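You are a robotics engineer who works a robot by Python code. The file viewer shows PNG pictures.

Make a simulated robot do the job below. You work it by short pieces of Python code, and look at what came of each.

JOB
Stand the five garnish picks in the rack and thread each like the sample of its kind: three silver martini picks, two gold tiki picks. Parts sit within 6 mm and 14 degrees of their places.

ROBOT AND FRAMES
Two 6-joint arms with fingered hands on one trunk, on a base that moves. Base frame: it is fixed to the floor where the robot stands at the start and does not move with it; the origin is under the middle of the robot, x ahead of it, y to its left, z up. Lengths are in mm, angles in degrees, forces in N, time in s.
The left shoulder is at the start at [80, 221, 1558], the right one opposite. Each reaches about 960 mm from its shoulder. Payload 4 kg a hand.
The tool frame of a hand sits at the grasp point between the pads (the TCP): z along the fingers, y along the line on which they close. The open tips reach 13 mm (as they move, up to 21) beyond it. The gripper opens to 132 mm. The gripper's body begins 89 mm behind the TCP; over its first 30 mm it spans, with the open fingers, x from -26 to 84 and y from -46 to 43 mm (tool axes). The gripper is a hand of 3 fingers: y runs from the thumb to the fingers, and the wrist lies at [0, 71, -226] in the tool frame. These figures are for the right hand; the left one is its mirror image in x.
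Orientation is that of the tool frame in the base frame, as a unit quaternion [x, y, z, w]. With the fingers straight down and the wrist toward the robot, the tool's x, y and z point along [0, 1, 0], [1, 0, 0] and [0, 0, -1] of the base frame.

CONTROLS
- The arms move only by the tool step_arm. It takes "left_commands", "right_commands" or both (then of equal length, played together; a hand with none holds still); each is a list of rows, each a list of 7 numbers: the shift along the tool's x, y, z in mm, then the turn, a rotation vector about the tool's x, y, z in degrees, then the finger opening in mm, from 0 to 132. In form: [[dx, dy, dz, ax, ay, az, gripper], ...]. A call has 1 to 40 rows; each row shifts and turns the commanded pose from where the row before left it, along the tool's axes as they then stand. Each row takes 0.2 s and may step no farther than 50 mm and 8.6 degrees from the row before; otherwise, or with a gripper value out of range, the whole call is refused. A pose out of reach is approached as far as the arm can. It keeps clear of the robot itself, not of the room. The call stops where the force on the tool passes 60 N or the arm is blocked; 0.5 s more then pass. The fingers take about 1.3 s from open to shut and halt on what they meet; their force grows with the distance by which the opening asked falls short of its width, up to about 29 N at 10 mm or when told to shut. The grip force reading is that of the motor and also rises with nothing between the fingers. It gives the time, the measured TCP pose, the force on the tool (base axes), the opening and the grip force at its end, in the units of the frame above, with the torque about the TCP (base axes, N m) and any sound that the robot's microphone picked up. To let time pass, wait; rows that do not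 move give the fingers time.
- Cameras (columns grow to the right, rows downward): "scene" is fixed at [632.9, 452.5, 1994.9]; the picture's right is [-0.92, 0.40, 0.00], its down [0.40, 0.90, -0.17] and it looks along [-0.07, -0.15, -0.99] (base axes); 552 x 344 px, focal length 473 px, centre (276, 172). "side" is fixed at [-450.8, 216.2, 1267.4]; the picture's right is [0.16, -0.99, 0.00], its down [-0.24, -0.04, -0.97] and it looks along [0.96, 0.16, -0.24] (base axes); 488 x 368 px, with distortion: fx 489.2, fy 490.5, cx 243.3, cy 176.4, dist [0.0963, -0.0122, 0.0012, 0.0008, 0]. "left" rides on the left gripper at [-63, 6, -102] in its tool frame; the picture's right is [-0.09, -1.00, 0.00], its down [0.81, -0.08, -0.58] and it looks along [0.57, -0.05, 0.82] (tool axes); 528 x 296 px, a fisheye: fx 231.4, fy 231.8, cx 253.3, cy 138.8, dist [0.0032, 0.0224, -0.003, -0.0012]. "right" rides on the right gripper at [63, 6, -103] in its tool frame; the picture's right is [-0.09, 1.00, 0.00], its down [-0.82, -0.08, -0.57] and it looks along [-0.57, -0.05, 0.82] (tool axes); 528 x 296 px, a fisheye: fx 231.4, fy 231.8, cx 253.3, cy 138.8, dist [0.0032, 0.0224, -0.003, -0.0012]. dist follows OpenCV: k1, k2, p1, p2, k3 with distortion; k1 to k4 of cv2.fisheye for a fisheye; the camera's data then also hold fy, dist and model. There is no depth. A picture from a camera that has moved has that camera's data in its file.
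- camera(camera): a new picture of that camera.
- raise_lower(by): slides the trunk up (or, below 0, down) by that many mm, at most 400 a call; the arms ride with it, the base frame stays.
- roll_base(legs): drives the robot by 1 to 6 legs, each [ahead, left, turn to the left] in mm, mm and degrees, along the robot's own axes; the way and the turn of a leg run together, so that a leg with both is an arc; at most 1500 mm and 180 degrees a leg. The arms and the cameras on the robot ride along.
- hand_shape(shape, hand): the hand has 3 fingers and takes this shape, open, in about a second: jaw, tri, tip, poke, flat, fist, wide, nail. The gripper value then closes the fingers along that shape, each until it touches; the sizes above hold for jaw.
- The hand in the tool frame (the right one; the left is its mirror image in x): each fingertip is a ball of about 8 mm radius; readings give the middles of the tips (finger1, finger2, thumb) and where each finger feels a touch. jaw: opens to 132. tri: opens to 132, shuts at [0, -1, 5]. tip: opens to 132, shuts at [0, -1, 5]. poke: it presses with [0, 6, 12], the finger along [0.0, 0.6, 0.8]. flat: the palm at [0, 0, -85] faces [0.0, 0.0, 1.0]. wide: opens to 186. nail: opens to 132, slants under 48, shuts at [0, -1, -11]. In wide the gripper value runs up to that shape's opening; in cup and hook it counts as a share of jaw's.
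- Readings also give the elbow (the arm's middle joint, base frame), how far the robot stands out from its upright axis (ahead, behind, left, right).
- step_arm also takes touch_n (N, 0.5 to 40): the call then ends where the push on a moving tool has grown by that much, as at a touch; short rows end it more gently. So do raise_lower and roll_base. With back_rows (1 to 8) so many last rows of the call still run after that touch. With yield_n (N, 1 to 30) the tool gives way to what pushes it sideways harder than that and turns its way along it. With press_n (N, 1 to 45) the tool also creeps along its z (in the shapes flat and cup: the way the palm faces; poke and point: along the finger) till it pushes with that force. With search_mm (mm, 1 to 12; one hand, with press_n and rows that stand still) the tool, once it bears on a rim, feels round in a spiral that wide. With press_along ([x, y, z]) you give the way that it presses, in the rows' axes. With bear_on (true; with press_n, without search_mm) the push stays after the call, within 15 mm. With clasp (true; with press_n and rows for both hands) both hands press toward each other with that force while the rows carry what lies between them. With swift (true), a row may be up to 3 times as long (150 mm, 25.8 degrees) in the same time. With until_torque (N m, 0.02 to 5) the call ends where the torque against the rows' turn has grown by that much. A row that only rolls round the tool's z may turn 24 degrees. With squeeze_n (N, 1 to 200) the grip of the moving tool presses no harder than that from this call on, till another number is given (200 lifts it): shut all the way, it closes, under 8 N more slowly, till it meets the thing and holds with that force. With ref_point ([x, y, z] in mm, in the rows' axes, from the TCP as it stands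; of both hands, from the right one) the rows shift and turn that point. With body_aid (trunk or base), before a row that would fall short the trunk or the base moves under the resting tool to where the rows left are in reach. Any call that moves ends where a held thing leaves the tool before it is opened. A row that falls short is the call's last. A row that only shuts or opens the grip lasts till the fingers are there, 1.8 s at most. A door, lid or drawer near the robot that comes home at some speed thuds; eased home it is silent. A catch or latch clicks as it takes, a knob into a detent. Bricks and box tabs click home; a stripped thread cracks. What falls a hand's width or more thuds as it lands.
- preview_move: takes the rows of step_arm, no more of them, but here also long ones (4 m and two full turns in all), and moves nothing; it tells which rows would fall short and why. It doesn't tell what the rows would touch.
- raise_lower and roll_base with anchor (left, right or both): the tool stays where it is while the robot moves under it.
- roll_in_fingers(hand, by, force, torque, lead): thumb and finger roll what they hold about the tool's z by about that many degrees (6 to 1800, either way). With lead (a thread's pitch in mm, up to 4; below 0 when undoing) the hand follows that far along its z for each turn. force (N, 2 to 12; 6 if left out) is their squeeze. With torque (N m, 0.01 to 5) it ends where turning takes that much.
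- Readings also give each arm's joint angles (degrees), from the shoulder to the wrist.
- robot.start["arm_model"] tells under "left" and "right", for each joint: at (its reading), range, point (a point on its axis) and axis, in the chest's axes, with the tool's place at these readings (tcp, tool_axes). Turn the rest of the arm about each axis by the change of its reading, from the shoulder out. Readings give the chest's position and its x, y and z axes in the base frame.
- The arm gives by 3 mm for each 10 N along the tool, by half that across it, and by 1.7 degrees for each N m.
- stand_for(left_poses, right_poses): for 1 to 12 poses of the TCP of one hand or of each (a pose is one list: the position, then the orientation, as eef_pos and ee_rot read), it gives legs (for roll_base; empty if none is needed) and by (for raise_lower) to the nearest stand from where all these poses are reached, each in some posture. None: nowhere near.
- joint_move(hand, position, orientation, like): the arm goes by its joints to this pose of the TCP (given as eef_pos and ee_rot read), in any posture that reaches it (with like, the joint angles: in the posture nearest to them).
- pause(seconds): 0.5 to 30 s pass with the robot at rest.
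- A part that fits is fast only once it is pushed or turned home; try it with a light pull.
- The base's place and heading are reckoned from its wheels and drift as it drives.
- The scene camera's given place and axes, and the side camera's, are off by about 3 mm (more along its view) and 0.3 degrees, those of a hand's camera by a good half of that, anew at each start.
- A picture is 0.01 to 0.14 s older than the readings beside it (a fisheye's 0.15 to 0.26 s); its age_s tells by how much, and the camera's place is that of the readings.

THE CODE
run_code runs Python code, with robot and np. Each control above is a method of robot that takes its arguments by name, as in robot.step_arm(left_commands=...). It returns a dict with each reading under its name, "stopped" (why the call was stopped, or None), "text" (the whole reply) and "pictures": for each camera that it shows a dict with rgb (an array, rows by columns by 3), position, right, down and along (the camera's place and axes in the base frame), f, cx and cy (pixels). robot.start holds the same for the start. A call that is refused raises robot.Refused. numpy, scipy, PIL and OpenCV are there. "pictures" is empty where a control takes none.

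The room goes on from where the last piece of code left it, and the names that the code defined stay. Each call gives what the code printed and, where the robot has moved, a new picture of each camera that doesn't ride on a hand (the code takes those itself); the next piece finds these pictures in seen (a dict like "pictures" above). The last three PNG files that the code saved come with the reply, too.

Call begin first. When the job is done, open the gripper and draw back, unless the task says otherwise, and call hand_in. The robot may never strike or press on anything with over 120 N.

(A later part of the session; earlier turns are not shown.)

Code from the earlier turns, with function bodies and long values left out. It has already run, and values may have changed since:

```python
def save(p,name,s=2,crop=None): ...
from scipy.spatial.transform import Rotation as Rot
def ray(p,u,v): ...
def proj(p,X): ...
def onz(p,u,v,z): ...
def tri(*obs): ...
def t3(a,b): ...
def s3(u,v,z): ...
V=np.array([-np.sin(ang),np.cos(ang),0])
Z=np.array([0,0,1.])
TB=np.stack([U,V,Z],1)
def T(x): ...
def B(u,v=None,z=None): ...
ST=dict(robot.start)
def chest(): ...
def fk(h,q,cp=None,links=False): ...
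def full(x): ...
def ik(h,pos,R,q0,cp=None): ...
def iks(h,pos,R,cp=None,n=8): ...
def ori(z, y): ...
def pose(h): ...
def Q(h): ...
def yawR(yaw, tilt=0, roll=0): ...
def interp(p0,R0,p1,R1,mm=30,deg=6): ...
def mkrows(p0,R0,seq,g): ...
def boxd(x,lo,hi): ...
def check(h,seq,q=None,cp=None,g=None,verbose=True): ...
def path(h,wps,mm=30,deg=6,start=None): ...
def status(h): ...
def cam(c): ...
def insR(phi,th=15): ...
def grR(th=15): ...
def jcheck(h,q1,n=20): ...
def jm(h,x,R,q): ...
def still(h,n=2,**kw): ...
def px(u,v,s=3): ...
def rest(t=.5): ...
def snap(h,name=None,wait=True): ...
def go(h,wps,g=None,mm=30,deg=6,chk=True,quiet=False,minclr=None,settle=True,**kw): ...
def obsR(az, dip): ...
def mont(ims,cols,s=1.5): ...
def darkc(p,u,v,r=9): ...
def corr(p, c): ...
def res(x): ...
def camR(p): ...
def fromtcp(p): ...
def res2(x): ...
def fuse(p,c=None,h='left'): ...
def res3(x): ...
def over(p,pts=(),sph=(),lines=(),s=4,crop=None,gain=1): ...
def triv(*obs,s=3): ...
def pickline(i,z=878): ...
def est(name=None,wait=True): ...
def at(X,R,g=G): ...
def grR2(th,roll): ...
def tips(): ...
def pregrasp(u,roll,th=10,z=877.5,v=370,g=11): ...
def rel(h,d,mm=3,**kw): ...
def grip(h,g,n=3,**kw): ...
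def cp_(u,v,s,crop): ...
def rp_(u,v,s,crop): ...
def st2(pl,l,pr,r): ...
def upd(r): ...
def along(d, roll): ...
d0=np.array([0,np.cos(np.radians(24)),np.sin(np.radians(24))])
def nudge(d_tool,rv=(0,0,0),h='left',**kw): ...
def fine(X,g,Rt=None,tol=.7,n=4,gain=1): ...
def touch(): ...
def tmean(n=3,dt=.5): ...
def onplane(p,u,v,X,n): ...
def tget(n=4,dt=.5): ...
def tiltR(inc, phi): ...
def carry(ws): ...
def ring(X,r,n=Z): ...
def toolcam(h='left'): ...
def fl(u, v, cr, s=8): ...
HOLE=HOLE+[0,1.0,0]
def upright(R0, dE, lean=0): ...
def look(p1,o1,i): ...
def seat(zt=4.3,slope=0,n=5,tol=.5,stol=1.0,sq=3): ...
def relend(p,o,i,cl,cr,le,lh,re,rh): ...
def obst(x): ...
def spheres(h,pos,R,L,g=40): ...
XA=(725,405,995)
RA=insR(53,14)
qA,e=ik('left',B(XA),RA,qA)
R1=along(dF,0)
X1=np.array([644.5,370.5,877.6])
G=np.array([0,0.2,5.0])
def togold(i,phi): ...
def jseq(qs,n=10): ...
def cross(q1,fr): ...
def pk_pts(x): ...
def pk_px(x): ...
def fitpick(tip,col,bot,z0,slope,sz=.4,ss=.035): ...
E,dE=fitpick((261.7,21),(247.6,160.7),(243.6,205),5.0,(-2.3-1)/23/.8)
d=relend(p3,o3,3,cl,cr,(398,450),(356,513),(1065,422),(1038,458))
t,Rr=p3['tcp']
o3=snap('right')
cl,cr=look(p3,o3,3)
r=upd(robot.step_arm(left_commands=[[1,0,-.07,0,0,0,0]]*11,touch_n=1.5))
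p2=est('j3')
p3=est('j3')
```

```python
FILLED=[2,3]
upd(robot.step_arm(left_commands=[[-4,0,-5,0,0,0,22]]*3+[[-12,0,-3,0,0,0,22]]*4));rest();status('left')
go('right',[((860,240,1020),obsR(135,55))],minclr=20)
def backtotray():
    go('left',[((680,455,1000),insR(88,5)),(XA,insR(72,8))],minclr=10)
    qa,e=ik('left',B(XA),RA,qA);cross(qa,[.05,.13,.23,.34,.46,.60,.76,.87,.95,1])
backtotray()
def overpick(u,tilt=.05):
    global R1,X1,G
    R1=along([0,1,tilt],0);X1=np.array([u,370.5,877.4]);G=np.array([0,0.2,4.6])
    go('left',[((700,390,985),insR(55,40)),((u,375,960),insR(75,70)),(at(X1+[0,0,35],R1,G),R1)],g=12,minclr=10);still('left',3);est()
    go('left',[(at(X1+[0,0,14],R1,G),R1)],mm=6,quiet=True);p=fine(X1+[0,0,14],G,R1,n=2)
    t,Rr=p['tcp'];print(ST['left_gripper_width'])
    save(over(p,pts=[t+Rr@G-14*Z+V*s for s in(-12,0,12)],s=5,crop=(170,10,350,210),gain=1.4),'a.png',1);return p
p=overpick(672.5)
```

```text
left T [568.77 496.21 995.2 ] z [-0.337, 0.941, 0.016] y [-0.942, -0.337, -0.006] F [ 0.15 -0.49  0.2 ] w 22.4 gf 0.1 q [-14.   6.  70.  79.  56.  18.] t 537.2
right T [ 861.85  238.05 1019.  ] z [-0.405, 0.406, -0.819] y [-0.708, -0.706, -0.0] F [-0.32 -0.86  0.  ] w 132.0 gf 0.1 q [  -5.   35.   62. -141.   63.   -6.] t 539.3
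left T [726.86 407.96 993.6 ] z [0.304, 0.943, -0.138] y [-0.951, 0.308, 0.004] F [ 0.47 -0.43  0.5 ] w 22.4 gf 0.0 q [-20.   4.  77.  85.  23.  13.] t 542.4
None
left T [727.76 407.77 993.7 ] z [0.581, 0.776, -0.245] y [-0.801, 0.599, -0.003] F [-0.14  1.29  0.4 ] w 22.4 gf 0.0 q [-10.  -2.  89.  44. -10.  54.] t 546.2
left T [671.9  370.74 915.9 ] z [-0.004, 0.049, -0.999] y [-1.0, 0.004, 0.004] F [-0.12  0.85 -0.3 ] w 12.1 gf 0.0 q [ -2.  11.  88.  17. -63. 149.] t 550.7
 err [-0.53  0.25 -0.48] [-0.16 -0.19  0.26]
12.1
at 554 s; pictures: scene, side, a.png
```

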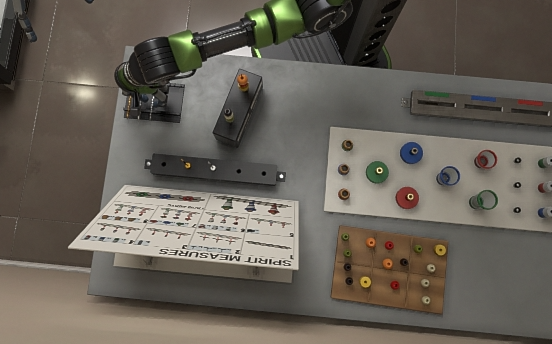

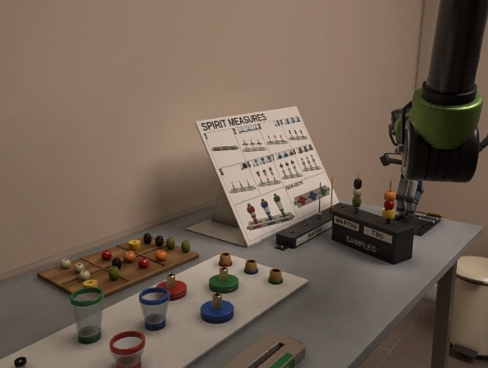

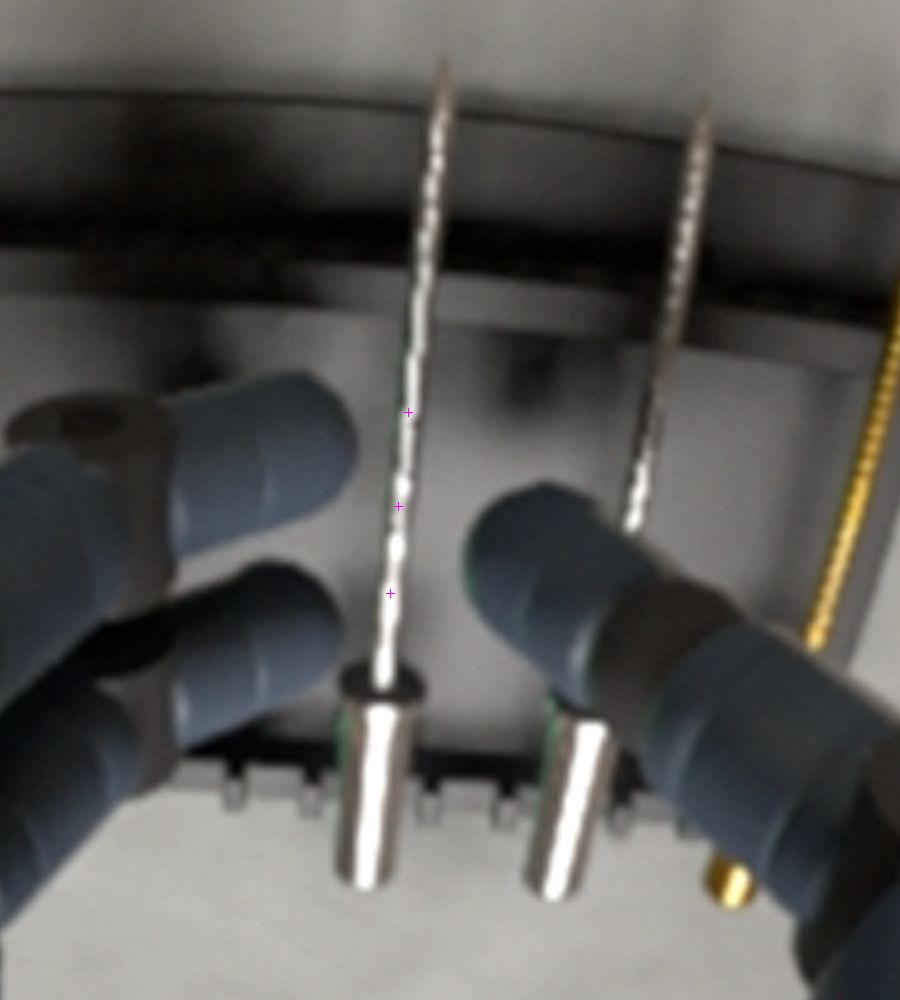

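```python
def takeflat():
    go('left',[(at(X1,R1,G),R1)],mm=3,quiet=True,touch_n=3);p=est('g');t,Rr=p['tcp'];print(Rr.T@(B(X1)-t));touch()
    grip('left',6,2,squeeze_n=3);grip('left',0,1,squeeze_n=3);a=seat(zt=4.1,slope=-.1,stol=.7,n=6)
    assert a is not None
    p1=est('g1');status('left')
    grip('left',0,2,squeeze_n=5);tmean(2)
    rel('left',(0,0,6),mm=1.5);tmean(3);rel('left',(0,0,7),mm=1.5);tmean(4)
    p2=est('g2');save(np.hstack([over(q,s=5,crop=(200,10,300,220),gain=1.4) for q in(p,p1,p2)]),'a.png',1)
takeflat()
```

```text
[ 0.61 -0.27  4.97]
t 556.8 w 12.1 gf 0.0 tips [[-12.6, 13.3, 5.3], [12.2, 13.9, 5.9], [0.4, -15.1, 4.3]] touch None
z 4.71 slope -0.94 [[-10.6, 0.6, 6.1], [12.1, 2.0, 5.1], [0.1, -1.4, 3.8]]
z 5.00 slope -0.46 [[-11.9, 1.9, 5.6], [11.2, 1.0, 5.1], [-0.2, -0.6, 4.7]]
z 4.64 slope 0.00 [[-11.0, 1.1, 5.1], [11.8, 1.9, 5.1], [0.2, -1.1, 4.2]]
z 4.04 slope -0.04 [[-10.5, 2.0, 4.0], [11.9, 1.9, 3.9], [-0.0, -1.1, 4.1]]
left T [672.15 370.09 881.87] z [0.002, 0.031, -1.0] y [-1.0, 0.005, -0.002] F [-0.31 -0.06 -0.7 ] w 0.0 gf 2.9 q [ -2.  11.  83.  19. -58. 147.] t 579.5
t 581.1 touch [[-11.2, 1.8, 3.4], [11.7, 1.6, 3.2], [0.2, -0.9, 3.0]] tips [[-11.4, 7.5, 5.7], [12.0, 7.4, 4.9], [0.3, -7.5, 3.5]] gf 5.0
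touch None
touch None
touch None
t 584.6 touch None tips [[-12.0, 5.0, 4.4], [12.1, 5.4, 3.8], [0.5, -4.7, 2.6]] gf 5.6
touch None
touch None
touch None
touch None
t 588.5 touch None tips [[-12.0, 5.0, 4.4], [12.1, 5.4, 3.8], [0.5, -4.7, 2.6]] gf 4.9
at 589 s; pictures: scene, side, a.png
```

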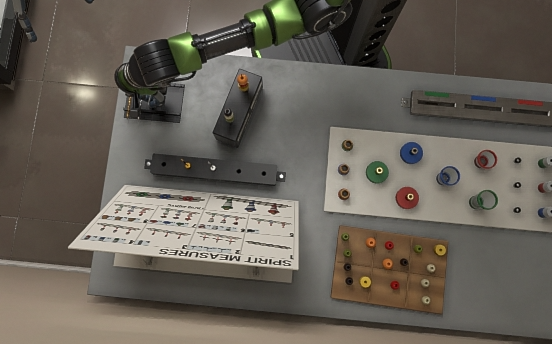

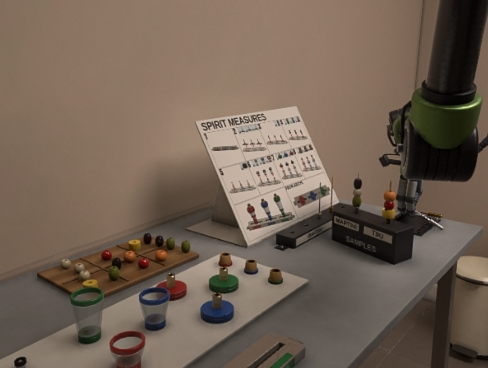

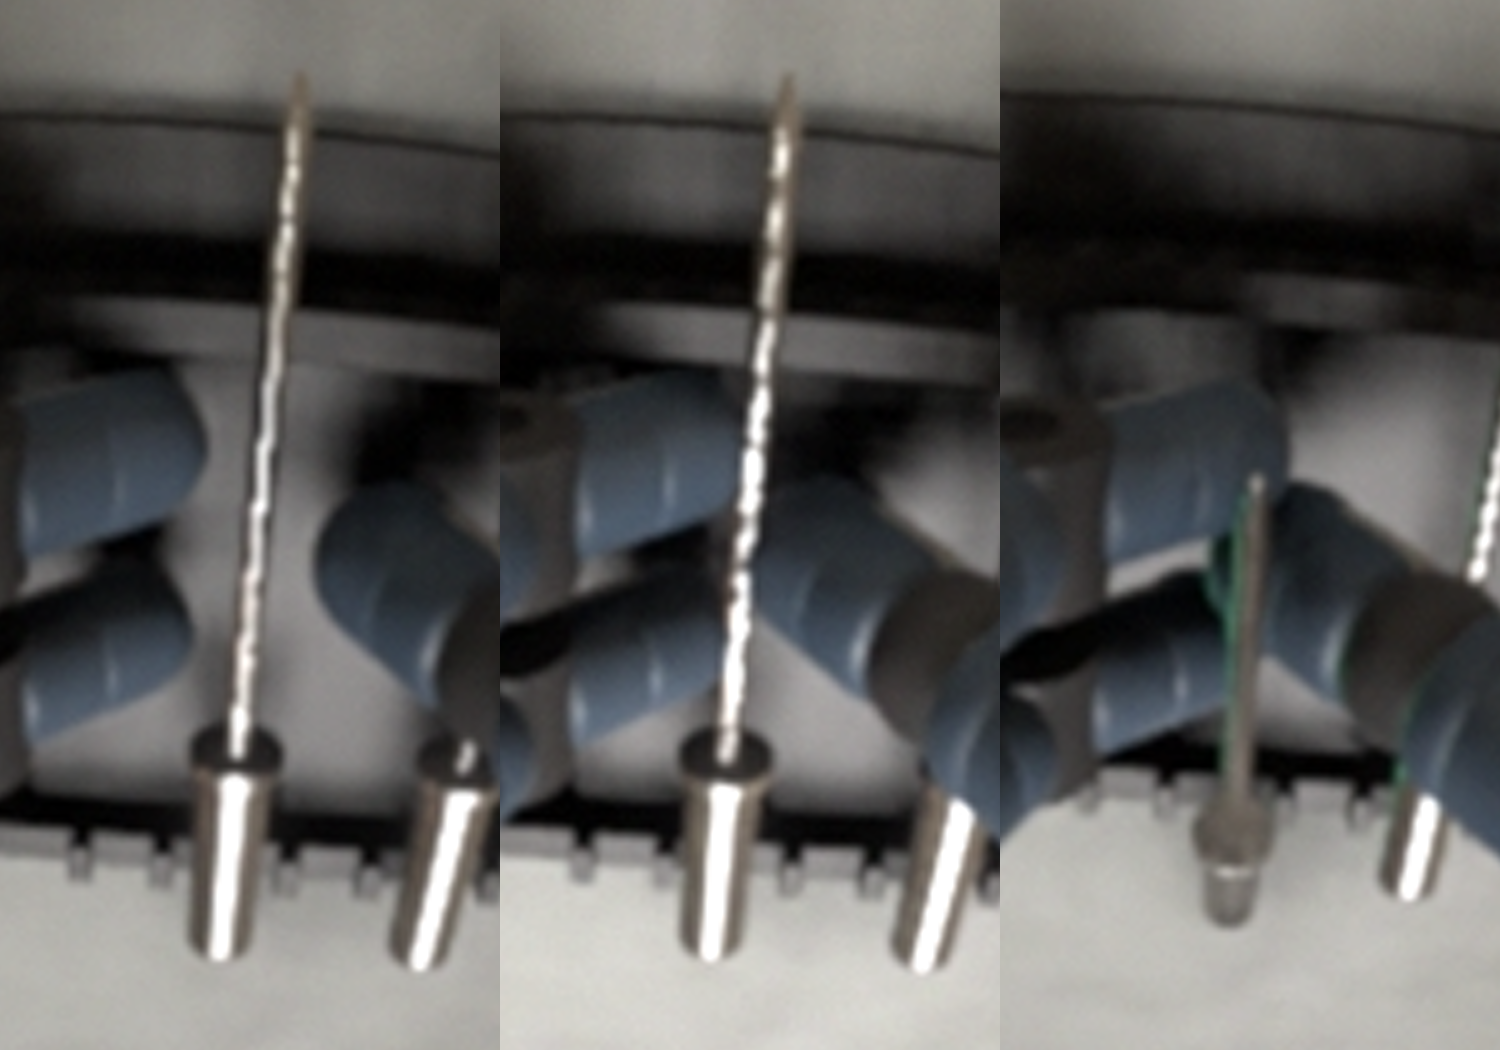

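```python
p1=est('g1');o1=snap('right')
save(over(p1,s=6,crop=(200,80,300,220),gain=1.4),'a.png',1)
save(o1['rgb'][::-1,::-1],'b.png',8,(180,130,330,270));status('left')
```

```text
left T [671.44 370.14 893.6 ] z [0.004, 0.03, -1.0] y [-1.0, 0.005, -0.004] F [ 0.27 -0.08 -0.5 ] w 0.0 gf 4.5 q [ -2.  11.  85.  19. -60. 148.] t 590.0
at 590 s; pictures: scene, side, a.png, b.png
```

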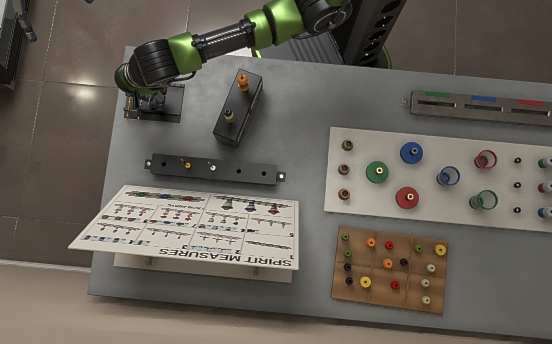

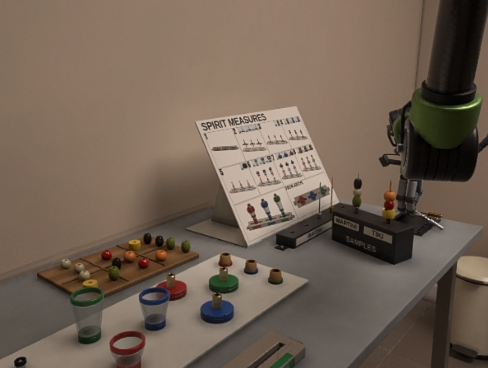

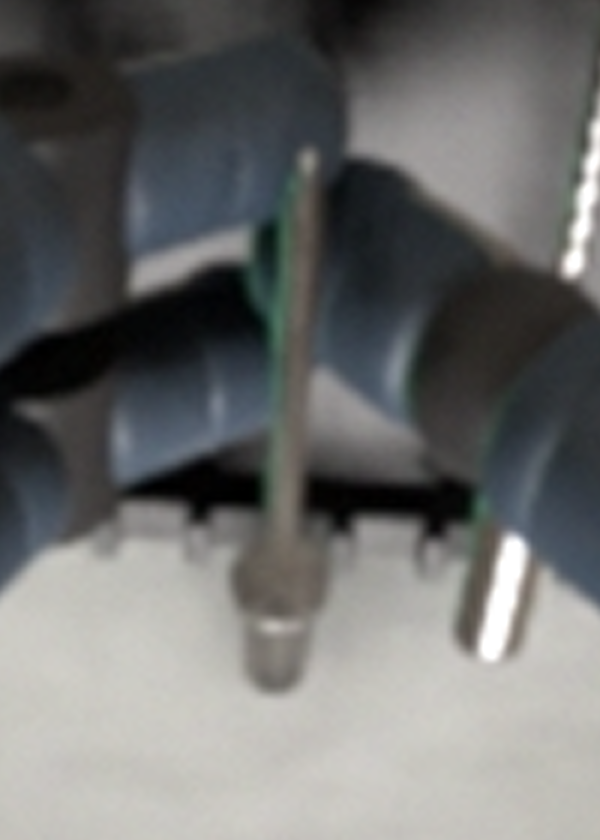

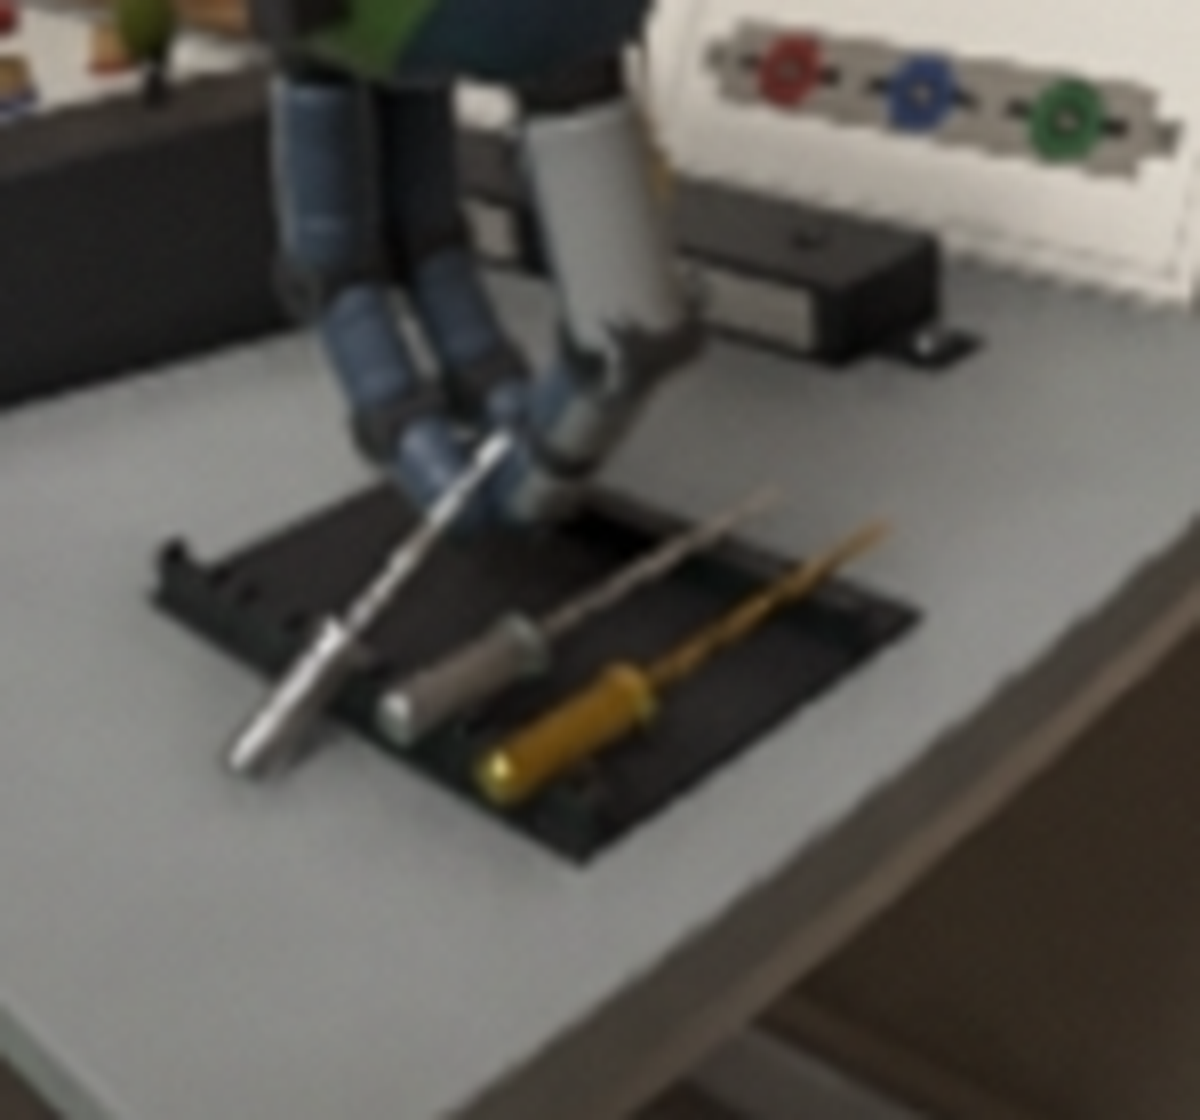

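```python
grip('left',6,2);grip('left',16,3)
rel('left',(0,0,6),mm=3);grip('left',36,3);rel('left',(0,0,45),mm=8)
def leanviews(u):
    R=along(d0*[1,1,.5],0)
    go('left',[((u-35,360,940),R)],g=110,minclr=5);pa=est('la')
    go('left',[((u+40,360,940),R)],minclr=5);pb=est('lb')
    save(np.hstack([over(pa,s=5,crop=(230,10,380,230),gain=1.3),over(pb,s=5,crop=(120,10,270,230),gain=1.3)]),'a.png',1);return pa,pb
pa,pb=leanviews(672)
```

```text
left T [636.34 358.4  939.2 ] z [-0.006, 0.223, -0.975] y [-1.0, 0.004, 0.007] F [-0.35 -0.19  0.8 ] w 110.7 gf 0.0 q [ -6.   3. 101.   6. -63. 152.] t 598.1
left T [711.08 359.59 938.8 ] z [0.0, 0.217, -0.976] y [-1.0, -0.007, -0.002] F [-0.7   0.64  0.1 ] w 110.7 gf 0.1 q [-10.  14.  88.   4. -60. 156.] t 600.3
at 601 s; pictures: scene, side, a.png
```

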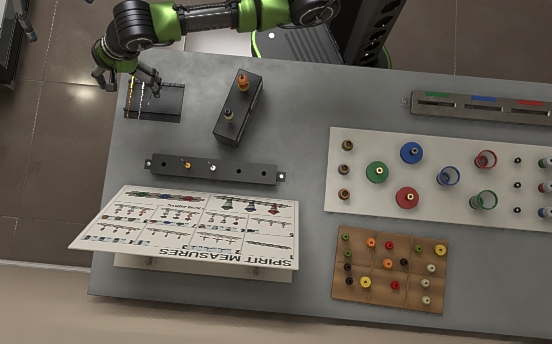

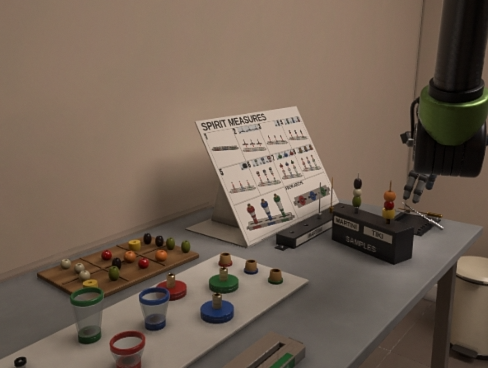

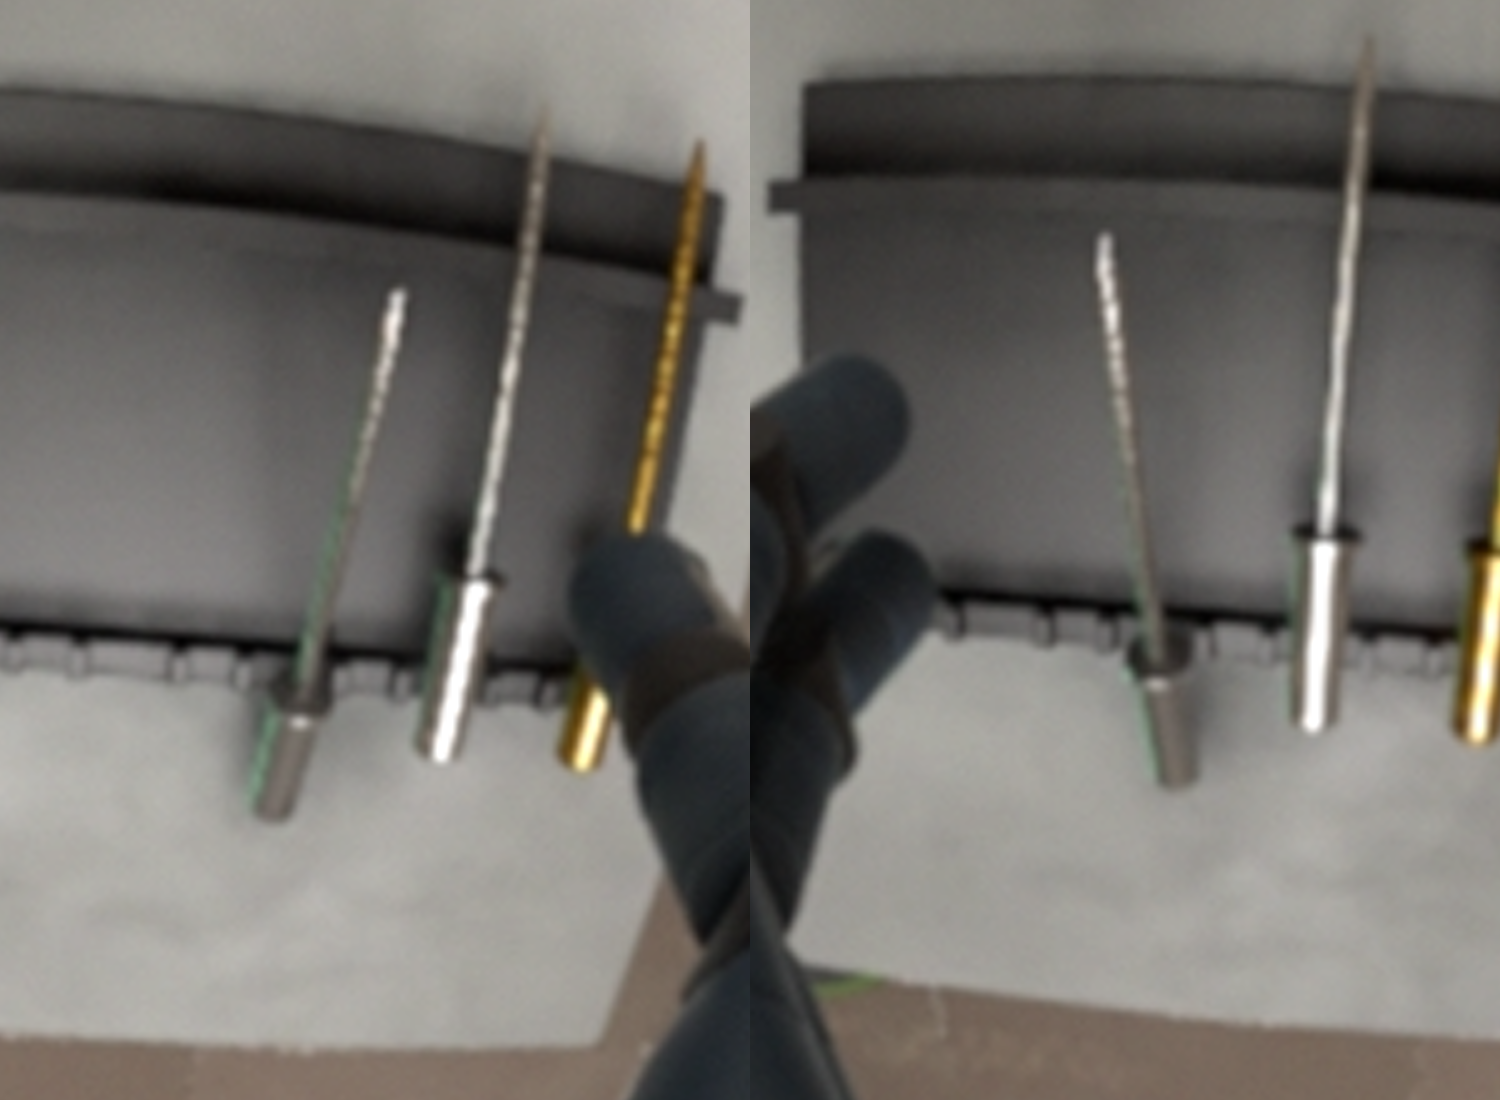

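```python
M={}
for n,l,r in [('tip',(401,284),(1104,228)),('collar',(301,693),(1159,658)),('gtip',(546,103),(1370,36)),('gcollar',(473,579),(1327,536))]:
    M[n],e=st2(pa,cp_(*l,5,(230,10)),pb,cp_(r[0]-750,r[1],5,(120,10)));print(n,M[n],e)
dz=878-M['gcollar'][2]
d1=M['tip']-M['collar'];d1/=np.linalg.norm(d1);X1=M['collar']+d1*28+[0,0,dz];print(d1,X1,np.degrees(np.arcsin(d1[2])))
def seat5(zt=4.6,slope=0,n=6,tol=.45,stol=.8):
    for i in range(n):
        grip('left',0,1,squeeze_n=3);rest();grip('left',0,2,squeeze_n=5)
        a=tget(5)
        if a is None: return None
        zm=(a[0,2]+a[1,2]+2*a[2,2])/4;sl=a[1,2]-a[0,2];print('z %.2f slope %.2f'%(zm,sl),a.round(1).tolist())
        if (abs(zm-zt)<tol and abs(sl-slope)<stol): return a
        if i==n-1: return None
        grip('left',7,2)
        dz=(zm-zt)*.55 if abs(zm-zt)>.3 else 0;ang=np.clip(np.degrees((slope-sl)/24)*.5,-2,2) if abs(sl-slope)>.7 else 0
        nudge((0,0,dz),(0,ang,0));rest()
R1=along(d1,0)@Rot.from_rotvec([0,np.radians(-2),0]).as_matrix();G=np.array([0,0.2,5.0]);zT=TB.T@R1[:,2]
go('left',[(at(X1-35*zT,R1,G),R1)],g=13,minclr=5,quiet=False);still('left',4);est()
go('left',[(at(X1-10*zT,R1,G),R1)],mm=6,quiet=True);fine(X1-10*zT,G,R1,tol=1,n=2)
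go('left',[(at(X1,R1,G),R1)],mm=3,quiet=True,touch_n=3);p=est('g');t,Rr=p['tcp'];touch();print(Rr.T@(B(X1)-t))
PL=[B(X1+d1*s) for s in np.linspace(-62,50,10)]
save(over(p,lines=[PL],pts=[t+Rr@G],s=6,crop=(180,20,330,210),gain=1.4),'a.png',1)
```

```text
tip [671.81 392.28 910.78] [0.08 0.08]
collar [674.59 320.46 876.95] [0.14 0.14]
gtip [701.09 422.61 875.43] [0.41 0.41]
gcollar [701.37 343.63 876.  ] [0.12 0.12]
[-0.03  0.9   0.43] [673.61 345.77 890.87] 25.21071114570372
left T [674.86 329.19 927.3 ] z [-0.014, 0.459, -0.888] y [-1.0, -0.031, -0.001] F [-0.77  0.15 -1.1 ] w 15.1 gf 0.1 q [-20.   5.  94. -19. -55. 167.] t 602.5
 err [ 0.9   0.5  -1.35] [-0.06  0.15  0.14]
 err [-0.82 -1.02  0.9 ] [-0.07  0.1   0.16]
t 609.9 w 13.9 gf 0.1 tips [[-12.3, 14.0, 4.7], [12.0, 14.4, 5.7], [-0.8, -14.8, 3.8]] touch None
[-0.7   0.25  5.2 ]
at 610 s; pictures: scene, side, a.png
```

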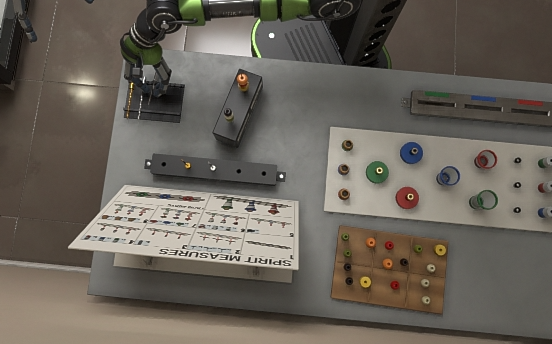

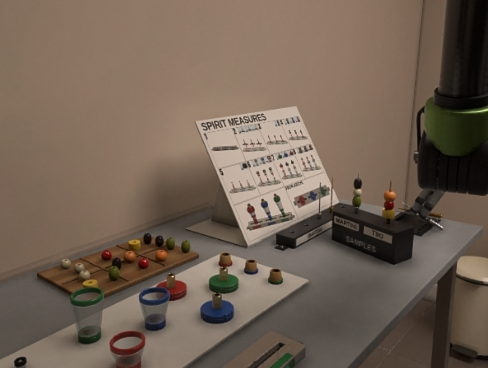

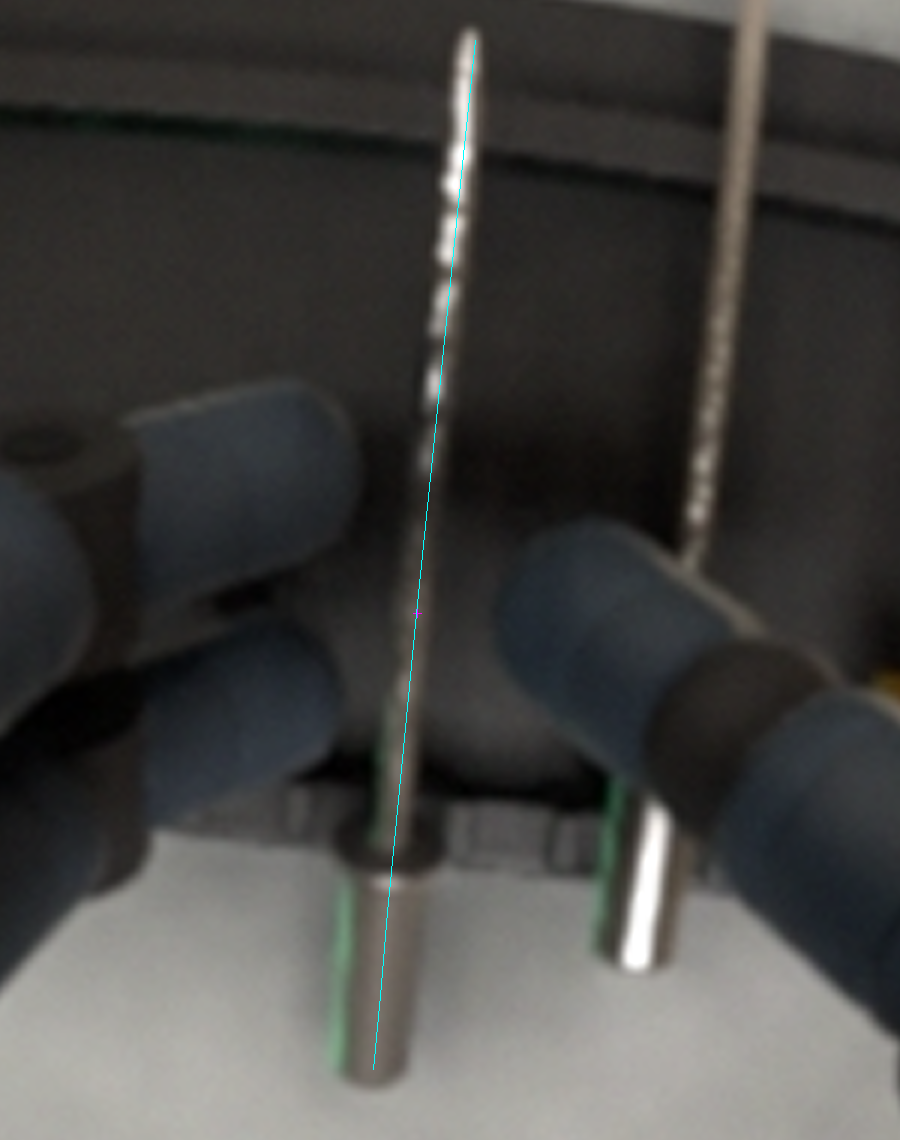

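```python
import inspect
names=['go','rel','nudge','grip','still','jm','check','path','ik','iks','cross','backtotray','overpick','takeflat','seat','seat5','tget','tmean','touch','carry','leanviews','yawR','grR','grR2','insR','tiltR','along','obsR','upright','at','fine','snap','est','proj','ray','onz','onplane','tri','triv','over','ring','save','mont','look','relend','fitpick','obst','spheres','pose','status','st2','px','cp_','rp_','fl','darkc']
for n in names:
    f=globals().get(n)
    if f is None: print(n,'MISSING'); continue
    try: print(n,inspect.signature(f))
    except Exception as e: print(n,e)
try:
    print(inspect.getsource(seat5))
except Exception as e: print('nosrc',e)
status()
```

```text
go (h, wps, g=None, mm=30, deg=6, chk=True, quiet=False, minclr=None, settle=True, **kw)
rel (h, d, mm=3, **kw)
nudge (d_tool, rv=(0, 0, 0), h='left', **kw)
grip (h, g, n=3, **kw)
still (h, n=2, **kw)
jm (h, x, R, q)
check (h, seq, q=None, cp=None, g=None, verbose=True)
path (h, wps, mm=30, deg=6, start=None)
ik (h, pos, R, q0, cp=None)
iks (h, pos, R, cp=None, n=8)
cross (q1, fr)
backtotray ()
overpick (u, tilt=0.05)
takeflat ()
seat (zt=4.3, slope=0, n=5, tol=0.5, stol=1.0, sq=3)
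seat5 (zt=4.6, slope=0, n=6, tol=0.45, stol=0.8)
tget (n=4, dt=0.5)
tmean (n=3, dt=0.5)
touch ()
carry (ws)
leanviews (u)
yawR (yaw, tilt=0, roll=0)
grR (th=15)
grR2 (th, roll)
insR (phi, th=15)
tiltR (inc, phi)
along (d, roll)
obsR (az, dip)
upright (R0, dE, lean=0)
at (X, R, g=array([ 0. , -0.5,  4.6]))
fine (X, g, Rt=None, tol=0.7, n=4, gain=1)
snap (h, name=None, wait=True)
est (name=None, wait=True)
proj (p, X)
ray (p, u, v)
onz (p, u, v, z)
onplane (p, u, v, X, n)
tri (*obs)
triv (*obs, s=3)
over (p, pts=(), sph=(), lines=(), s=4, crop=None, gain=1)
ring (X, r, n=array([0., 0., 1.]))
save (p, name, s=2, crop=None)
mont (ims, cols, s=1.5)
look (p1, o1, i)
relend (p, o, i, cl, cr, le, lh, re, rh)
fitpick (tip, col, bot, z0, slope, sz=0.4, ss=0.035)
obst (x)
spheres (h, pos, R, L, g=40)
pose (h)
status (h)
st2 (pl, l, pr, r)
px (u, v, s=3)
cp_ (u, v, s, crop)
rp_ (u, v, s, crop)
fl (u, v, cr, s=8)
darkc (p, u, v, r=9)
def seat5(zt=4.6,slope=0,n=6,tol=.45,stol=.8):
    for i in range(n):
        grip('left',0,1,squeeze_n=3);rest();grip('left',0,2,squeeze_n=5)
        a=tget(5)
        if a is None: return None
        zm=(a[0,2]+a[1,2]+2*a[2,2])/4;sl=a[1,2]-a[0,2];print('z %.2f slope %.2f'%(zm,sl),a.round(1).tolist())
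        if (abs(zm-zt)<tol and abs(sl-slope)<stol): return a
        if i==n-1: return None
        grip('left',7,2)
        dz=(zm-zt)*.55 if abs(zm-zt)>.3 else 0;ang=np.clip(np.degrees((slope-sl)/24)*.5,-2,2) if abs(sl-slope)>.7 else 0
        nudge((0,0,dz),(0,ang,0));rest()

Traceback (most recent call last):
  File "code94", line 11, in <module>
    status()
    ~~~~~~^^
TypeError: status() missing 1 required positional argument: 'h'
at 610 s; pictures: none, as the robot has not moved
```

```python
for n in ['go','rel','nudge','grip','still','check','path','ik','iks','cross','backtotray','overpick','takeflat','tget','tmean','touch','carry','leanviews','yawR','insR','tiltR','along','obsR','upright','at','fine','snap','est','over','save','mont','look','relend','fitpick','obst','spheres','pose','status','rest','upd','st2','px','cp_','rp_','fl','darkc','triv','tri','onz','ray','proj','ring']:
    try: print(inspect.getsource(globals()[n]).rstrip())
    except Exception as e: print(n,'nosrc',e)
status('left');status('right')
```

```text
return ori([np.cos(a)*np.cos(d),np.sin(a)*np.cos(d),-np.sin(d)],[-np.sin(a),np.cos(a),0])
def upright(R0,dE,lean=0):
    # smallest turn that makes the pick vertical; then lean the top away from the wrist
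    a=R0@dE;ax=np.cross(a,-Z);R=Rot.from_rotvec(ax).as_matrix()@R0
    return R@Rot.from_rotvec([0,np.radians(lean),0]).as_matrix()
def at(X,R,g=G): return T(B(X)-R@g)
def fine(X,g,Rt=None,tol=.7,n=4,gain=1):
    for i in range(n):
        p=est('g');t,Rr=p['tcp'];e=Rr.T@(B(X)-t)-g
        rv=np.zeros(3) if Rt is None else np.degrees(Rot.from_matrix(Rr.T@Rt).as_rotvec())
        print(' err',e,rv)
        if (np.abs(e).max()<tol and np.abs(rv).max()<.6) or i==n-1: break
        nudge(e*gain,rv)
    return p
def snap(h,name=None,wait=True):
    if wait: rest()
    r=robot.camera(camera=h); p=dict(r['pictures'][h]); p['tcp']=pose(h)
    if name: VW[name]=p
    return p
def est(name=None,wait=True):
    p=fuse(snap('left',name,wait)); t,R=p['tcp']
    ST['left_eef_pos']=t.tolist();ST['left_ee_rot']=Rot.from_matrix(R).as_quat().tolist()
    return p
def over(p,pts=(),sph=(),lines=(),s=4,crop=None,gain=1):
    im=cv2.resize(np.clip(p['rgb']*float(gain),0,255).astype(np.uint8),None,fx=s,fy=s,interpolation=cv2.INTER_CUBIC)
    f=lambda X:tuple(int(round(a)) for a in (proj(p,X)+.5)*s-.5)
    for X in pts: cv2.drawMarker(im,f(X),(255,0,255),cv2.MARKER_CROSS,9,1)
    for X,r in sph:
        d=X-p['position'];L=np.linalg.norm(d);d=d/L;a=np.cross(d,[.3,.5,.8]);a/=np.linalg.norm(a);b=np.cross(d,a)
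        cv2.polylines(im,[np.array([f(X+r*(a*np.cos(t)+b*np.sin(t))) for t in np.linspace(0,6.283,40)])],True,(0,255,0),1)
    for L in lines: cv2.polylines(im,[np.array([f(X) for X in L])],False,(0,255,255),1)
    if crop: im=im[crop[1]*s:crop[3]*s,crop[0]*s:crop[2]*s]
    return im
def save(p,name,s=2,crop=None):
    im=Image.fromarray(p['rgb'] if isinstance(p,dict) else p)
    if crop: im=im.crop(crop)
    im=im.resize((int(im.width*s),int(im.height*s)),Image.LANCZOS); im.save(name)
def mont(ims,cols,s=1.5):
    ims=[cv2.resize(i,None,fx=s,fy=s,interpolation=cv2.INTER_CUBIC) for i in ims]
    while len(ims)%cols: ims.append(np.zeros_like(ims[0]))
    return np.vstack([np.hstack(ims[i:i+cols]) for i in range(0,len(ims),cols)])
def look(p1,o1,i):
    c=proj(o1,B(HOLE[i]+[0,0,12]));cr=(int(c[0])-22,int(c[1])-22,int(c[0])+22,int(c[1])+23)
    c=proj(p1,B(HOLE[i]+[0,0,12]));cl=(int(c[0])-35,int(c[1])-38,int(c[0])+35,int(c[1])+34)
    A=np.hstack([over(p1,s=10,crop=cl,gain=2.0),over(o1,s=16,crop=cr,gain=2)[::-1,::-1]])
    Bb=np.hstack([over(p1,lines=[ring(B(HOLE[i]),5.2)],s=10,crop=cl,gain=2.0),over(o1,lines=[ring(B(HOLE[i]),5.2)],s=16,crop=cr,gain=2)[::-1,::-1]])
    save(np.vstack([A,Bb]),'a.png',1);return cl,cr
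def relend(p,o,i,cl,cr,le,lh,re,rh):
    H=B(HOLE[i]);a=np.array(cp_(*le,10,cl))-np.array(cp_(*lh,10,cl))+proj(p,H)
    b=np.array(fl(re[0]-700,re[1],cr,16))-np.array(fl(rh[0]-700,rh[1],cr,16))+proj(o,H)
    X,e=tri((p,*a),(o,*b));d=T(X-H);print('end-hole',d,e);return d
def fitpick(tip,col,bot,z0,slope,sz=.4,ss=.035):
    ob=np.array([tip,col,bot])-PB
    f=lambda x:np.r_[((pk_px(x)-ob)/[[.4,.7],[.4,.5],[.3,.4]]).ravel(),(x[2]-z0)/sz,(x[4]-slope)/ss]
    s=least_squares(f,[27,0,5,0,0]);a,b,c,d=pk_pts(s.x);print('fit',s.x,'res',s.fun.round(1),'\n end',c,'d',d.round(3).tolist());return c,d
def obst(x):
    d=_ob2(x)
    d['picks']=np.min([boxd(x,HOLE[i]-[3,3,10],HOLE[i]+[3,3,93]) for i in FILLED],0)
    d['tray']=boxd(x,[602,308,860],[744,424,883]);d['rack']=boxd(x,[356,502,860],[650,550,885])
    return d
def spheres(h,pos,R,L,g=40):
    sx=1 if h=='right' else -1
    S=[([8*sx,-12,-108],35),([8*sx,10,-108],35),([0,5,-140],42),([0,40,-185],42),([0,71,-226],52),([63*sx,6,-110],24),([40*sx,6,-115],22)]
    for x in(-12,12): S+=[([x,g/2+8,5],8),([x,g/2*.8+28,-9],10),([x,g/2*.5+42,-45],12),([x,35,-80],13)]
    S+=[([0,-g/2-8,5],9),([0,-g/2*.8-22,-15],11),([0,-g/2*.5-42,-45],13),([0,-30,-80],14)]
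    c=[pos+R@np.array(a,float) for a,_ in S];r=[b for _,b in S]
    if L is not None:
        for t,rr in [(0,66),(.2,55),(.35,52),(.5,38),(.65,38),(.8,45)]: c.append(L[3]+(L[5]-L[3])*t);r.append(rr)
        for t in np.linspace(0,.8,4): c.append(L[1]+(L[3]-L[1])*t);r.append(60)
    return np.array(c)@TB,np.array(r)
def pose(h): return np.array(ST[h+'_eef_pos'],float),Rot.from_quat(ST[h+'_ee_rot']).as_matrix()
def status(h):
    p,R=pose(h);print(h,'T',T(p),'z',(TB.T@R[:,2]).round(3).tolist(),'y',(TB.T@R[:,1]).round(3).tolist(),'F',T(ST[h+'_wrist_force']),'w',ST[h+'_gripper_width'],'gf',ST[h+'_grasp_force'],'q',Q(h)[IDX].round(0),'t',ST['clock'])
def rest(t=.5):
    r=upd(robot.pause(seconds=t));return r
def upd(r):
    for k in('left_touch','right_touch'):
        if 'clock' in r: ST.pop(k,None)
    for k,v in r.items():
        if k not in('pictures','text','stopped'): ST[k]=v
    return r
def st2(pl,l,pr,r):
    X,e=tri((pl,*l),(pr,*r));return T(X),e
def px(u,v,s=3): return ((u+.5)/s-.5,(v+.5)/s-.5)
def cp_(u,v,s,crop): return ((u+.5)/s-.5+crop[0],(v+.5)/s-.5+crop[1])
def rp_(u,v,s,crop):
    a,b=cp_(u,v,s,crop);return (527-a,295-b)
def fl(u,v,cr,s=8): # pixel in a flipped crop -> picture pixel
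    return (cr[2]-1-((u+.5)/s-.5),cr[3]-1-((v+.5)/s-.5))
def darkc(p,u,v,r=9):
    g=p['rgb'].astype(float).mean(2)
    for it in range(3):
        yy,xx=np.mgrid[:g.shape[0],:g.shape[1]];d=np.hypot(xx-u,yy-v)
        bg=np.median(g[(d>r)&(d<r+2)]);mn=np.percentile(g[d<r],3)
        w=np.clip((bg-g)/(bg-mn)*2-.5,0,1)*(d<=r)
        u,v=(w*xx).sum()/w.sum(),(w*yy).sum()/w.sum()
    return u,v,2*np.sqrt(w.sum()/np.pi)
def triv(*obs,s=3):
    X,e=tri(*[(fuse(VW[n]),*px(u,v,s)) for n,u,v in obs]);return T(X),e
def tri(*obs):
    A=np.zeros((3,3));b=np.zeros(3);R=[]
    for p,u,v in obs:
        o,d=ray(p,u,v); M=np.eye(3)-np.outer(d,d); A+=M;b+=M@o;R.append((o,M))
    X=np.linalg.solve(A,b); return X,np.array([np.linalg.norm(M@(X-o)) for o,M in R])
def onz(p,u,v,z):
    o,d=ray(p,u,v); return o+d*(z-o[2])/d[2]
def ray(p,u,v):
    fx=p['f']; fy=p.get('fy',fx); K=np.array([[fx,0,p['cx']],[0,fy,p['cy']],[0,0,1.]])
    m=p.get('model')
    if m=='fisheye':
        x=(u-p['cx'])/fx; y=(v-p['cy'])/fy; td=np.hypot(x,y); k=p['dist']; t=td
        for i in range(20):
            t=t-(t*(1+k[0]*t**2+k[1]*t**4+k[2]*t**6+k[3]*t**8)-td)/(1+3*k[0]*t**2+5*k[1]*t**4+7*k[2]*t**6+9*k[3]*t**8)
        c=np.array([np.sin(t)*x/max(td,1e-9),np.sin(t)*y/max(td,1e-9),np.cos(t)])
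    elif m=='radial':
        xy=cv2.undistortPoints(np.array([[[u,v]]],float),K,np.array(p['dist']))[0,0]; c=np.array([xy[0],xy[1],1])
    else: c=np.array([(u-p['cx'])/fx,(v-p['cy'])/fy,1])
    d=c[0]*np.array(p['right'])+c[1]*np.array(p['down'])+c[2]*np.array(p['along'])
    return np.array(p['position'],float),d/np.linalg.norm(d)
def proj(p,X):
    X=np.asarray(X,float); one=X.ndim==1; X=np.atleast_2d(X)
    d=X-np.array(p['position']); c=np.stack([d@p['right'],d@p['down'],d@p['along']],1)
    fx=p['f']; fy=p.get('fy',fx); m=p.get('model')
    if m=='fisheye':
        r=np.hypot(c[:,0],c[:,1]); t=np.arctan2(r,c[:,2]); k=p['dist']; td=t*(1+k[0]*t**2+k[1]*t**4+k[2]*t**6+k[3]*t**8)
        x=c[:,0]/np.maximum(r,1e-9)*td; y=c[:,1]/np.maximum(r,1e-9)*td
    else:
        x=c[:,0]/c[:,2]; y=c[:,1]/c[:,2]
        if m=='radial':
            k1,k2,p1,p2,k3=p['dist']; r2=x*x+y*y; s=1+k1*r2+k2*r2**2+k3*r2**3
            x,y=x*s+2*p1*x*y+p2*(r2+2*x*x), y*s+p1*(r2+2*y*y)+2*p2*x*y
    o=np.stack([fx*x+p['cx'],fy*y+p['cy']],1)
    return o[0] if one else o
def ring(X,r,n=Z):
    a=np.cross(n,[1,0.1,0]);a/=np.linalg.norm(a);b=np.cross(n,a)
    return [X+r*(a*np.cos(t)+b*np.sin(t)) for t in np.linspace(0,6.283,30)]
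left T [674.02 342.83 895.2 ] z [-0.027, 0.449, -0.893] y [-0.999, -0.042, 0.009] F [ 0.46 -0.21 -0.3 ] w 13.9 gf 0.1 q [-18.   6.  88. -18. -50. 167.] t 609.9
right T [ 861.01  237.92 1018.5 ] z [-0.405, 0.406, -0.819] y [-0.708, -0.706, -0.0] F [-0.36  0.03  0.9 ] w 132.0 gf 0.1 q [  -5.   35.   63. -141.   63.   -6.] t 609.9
at 610 s; pictures: none, as the robot has not moved
```

```python
p0=est('g0')
grip('left',6,2,squeeze_n=3)
a=seat5()
print(a)
p1=est('g1');status('left')
save(np.hstack([over(q,s=5,crop=(190,10,310,220),gain=1.4) for q in(p0,p1)]),'a.png',1)
```

```text
z 3.78 slope 0.32 [[-11.0, 0.9, 3.4], [11.8, 2.1, 3.7], [0.1, -0.7, 4.0]]
z 4.80 slope -0.22 [[-11.0, 1.1, 5.2], [11.9, 2.1, 5.0], [0.1, -1.2, 4.5]]
[[-11.     1.14   5.18]
 [ 11.94   2.14   4.96]
 [  0.1   -1.16   4.54]]
left T [673.92 342.89 895.15] z [-0.027, 0.449, -0.893] y [-0.999, -0.041, 0.009] F [-0.84 -0.35  0.4 ] w 0.0 gf 4.6 q [-18.   6.  88. -18. -50. 167.] t 623.4
at 623 s; pictures: scene, side, a.png
```

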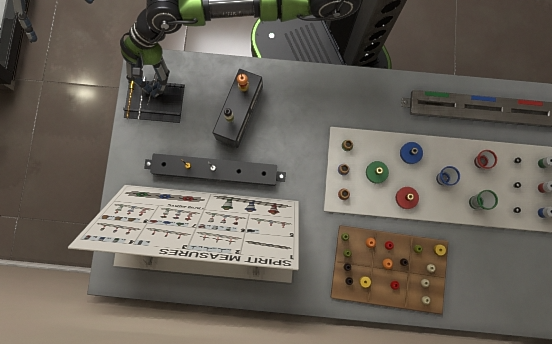

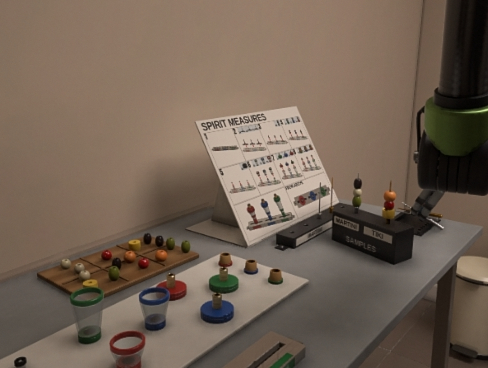

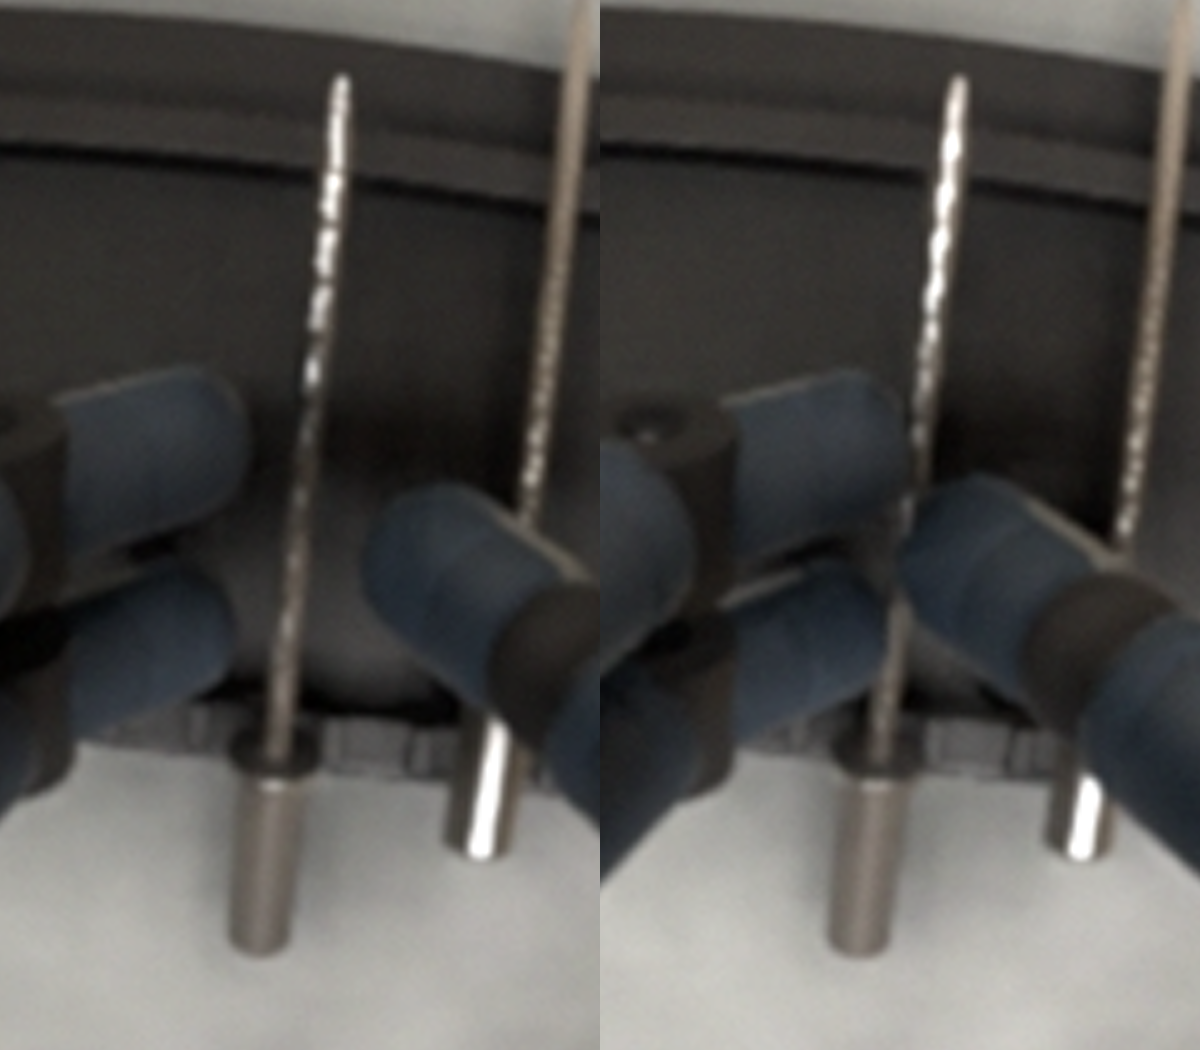

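```python
rel('left',(0,0,5),mm=1.5);tmean(4);rel('left',(0,0,6),mm=1.5);tmean(4);tmean(4)
p2=est('g2');save(np.hstack([over(q,s=5,crop=(190,10,310,220),gain=1.4) for q in(p1,p2)]),'a.png',1)
```

```text
t 626.9 touch [[-12.2, 1.8, 5.2], [11.2, 1.0, 4.5], [0.0, -0.9, 4.1]] tips [[-11.7, 7.3, 4.8], [12.4, 8.1, 4.4], [-0.9, -8.3, 3.7]] gf 4.9
t 630.6 touch [[-12.1, 1.8, 4.6], [10.9, 0.8, 4.2], [0.1, -1.0, 3.6]] tips [[-11.7, 7.3, 4.8], [12.4, 8.1, 4.4], [-0.9, -8.3, 3.7]] gf 5.3
t 632.6 touch [[-11.0, 0.8, 4.9], [11.8, 1.1, 4.1], [0.3, -1.0, 4.2]] tips [[-11.8, 7.5, 5.8], [12.4, 8.1, 4.4], [-0.9, -8.3, 3.7]] gf 5.1
at 633 s; pictures: scene, side, a.png
```

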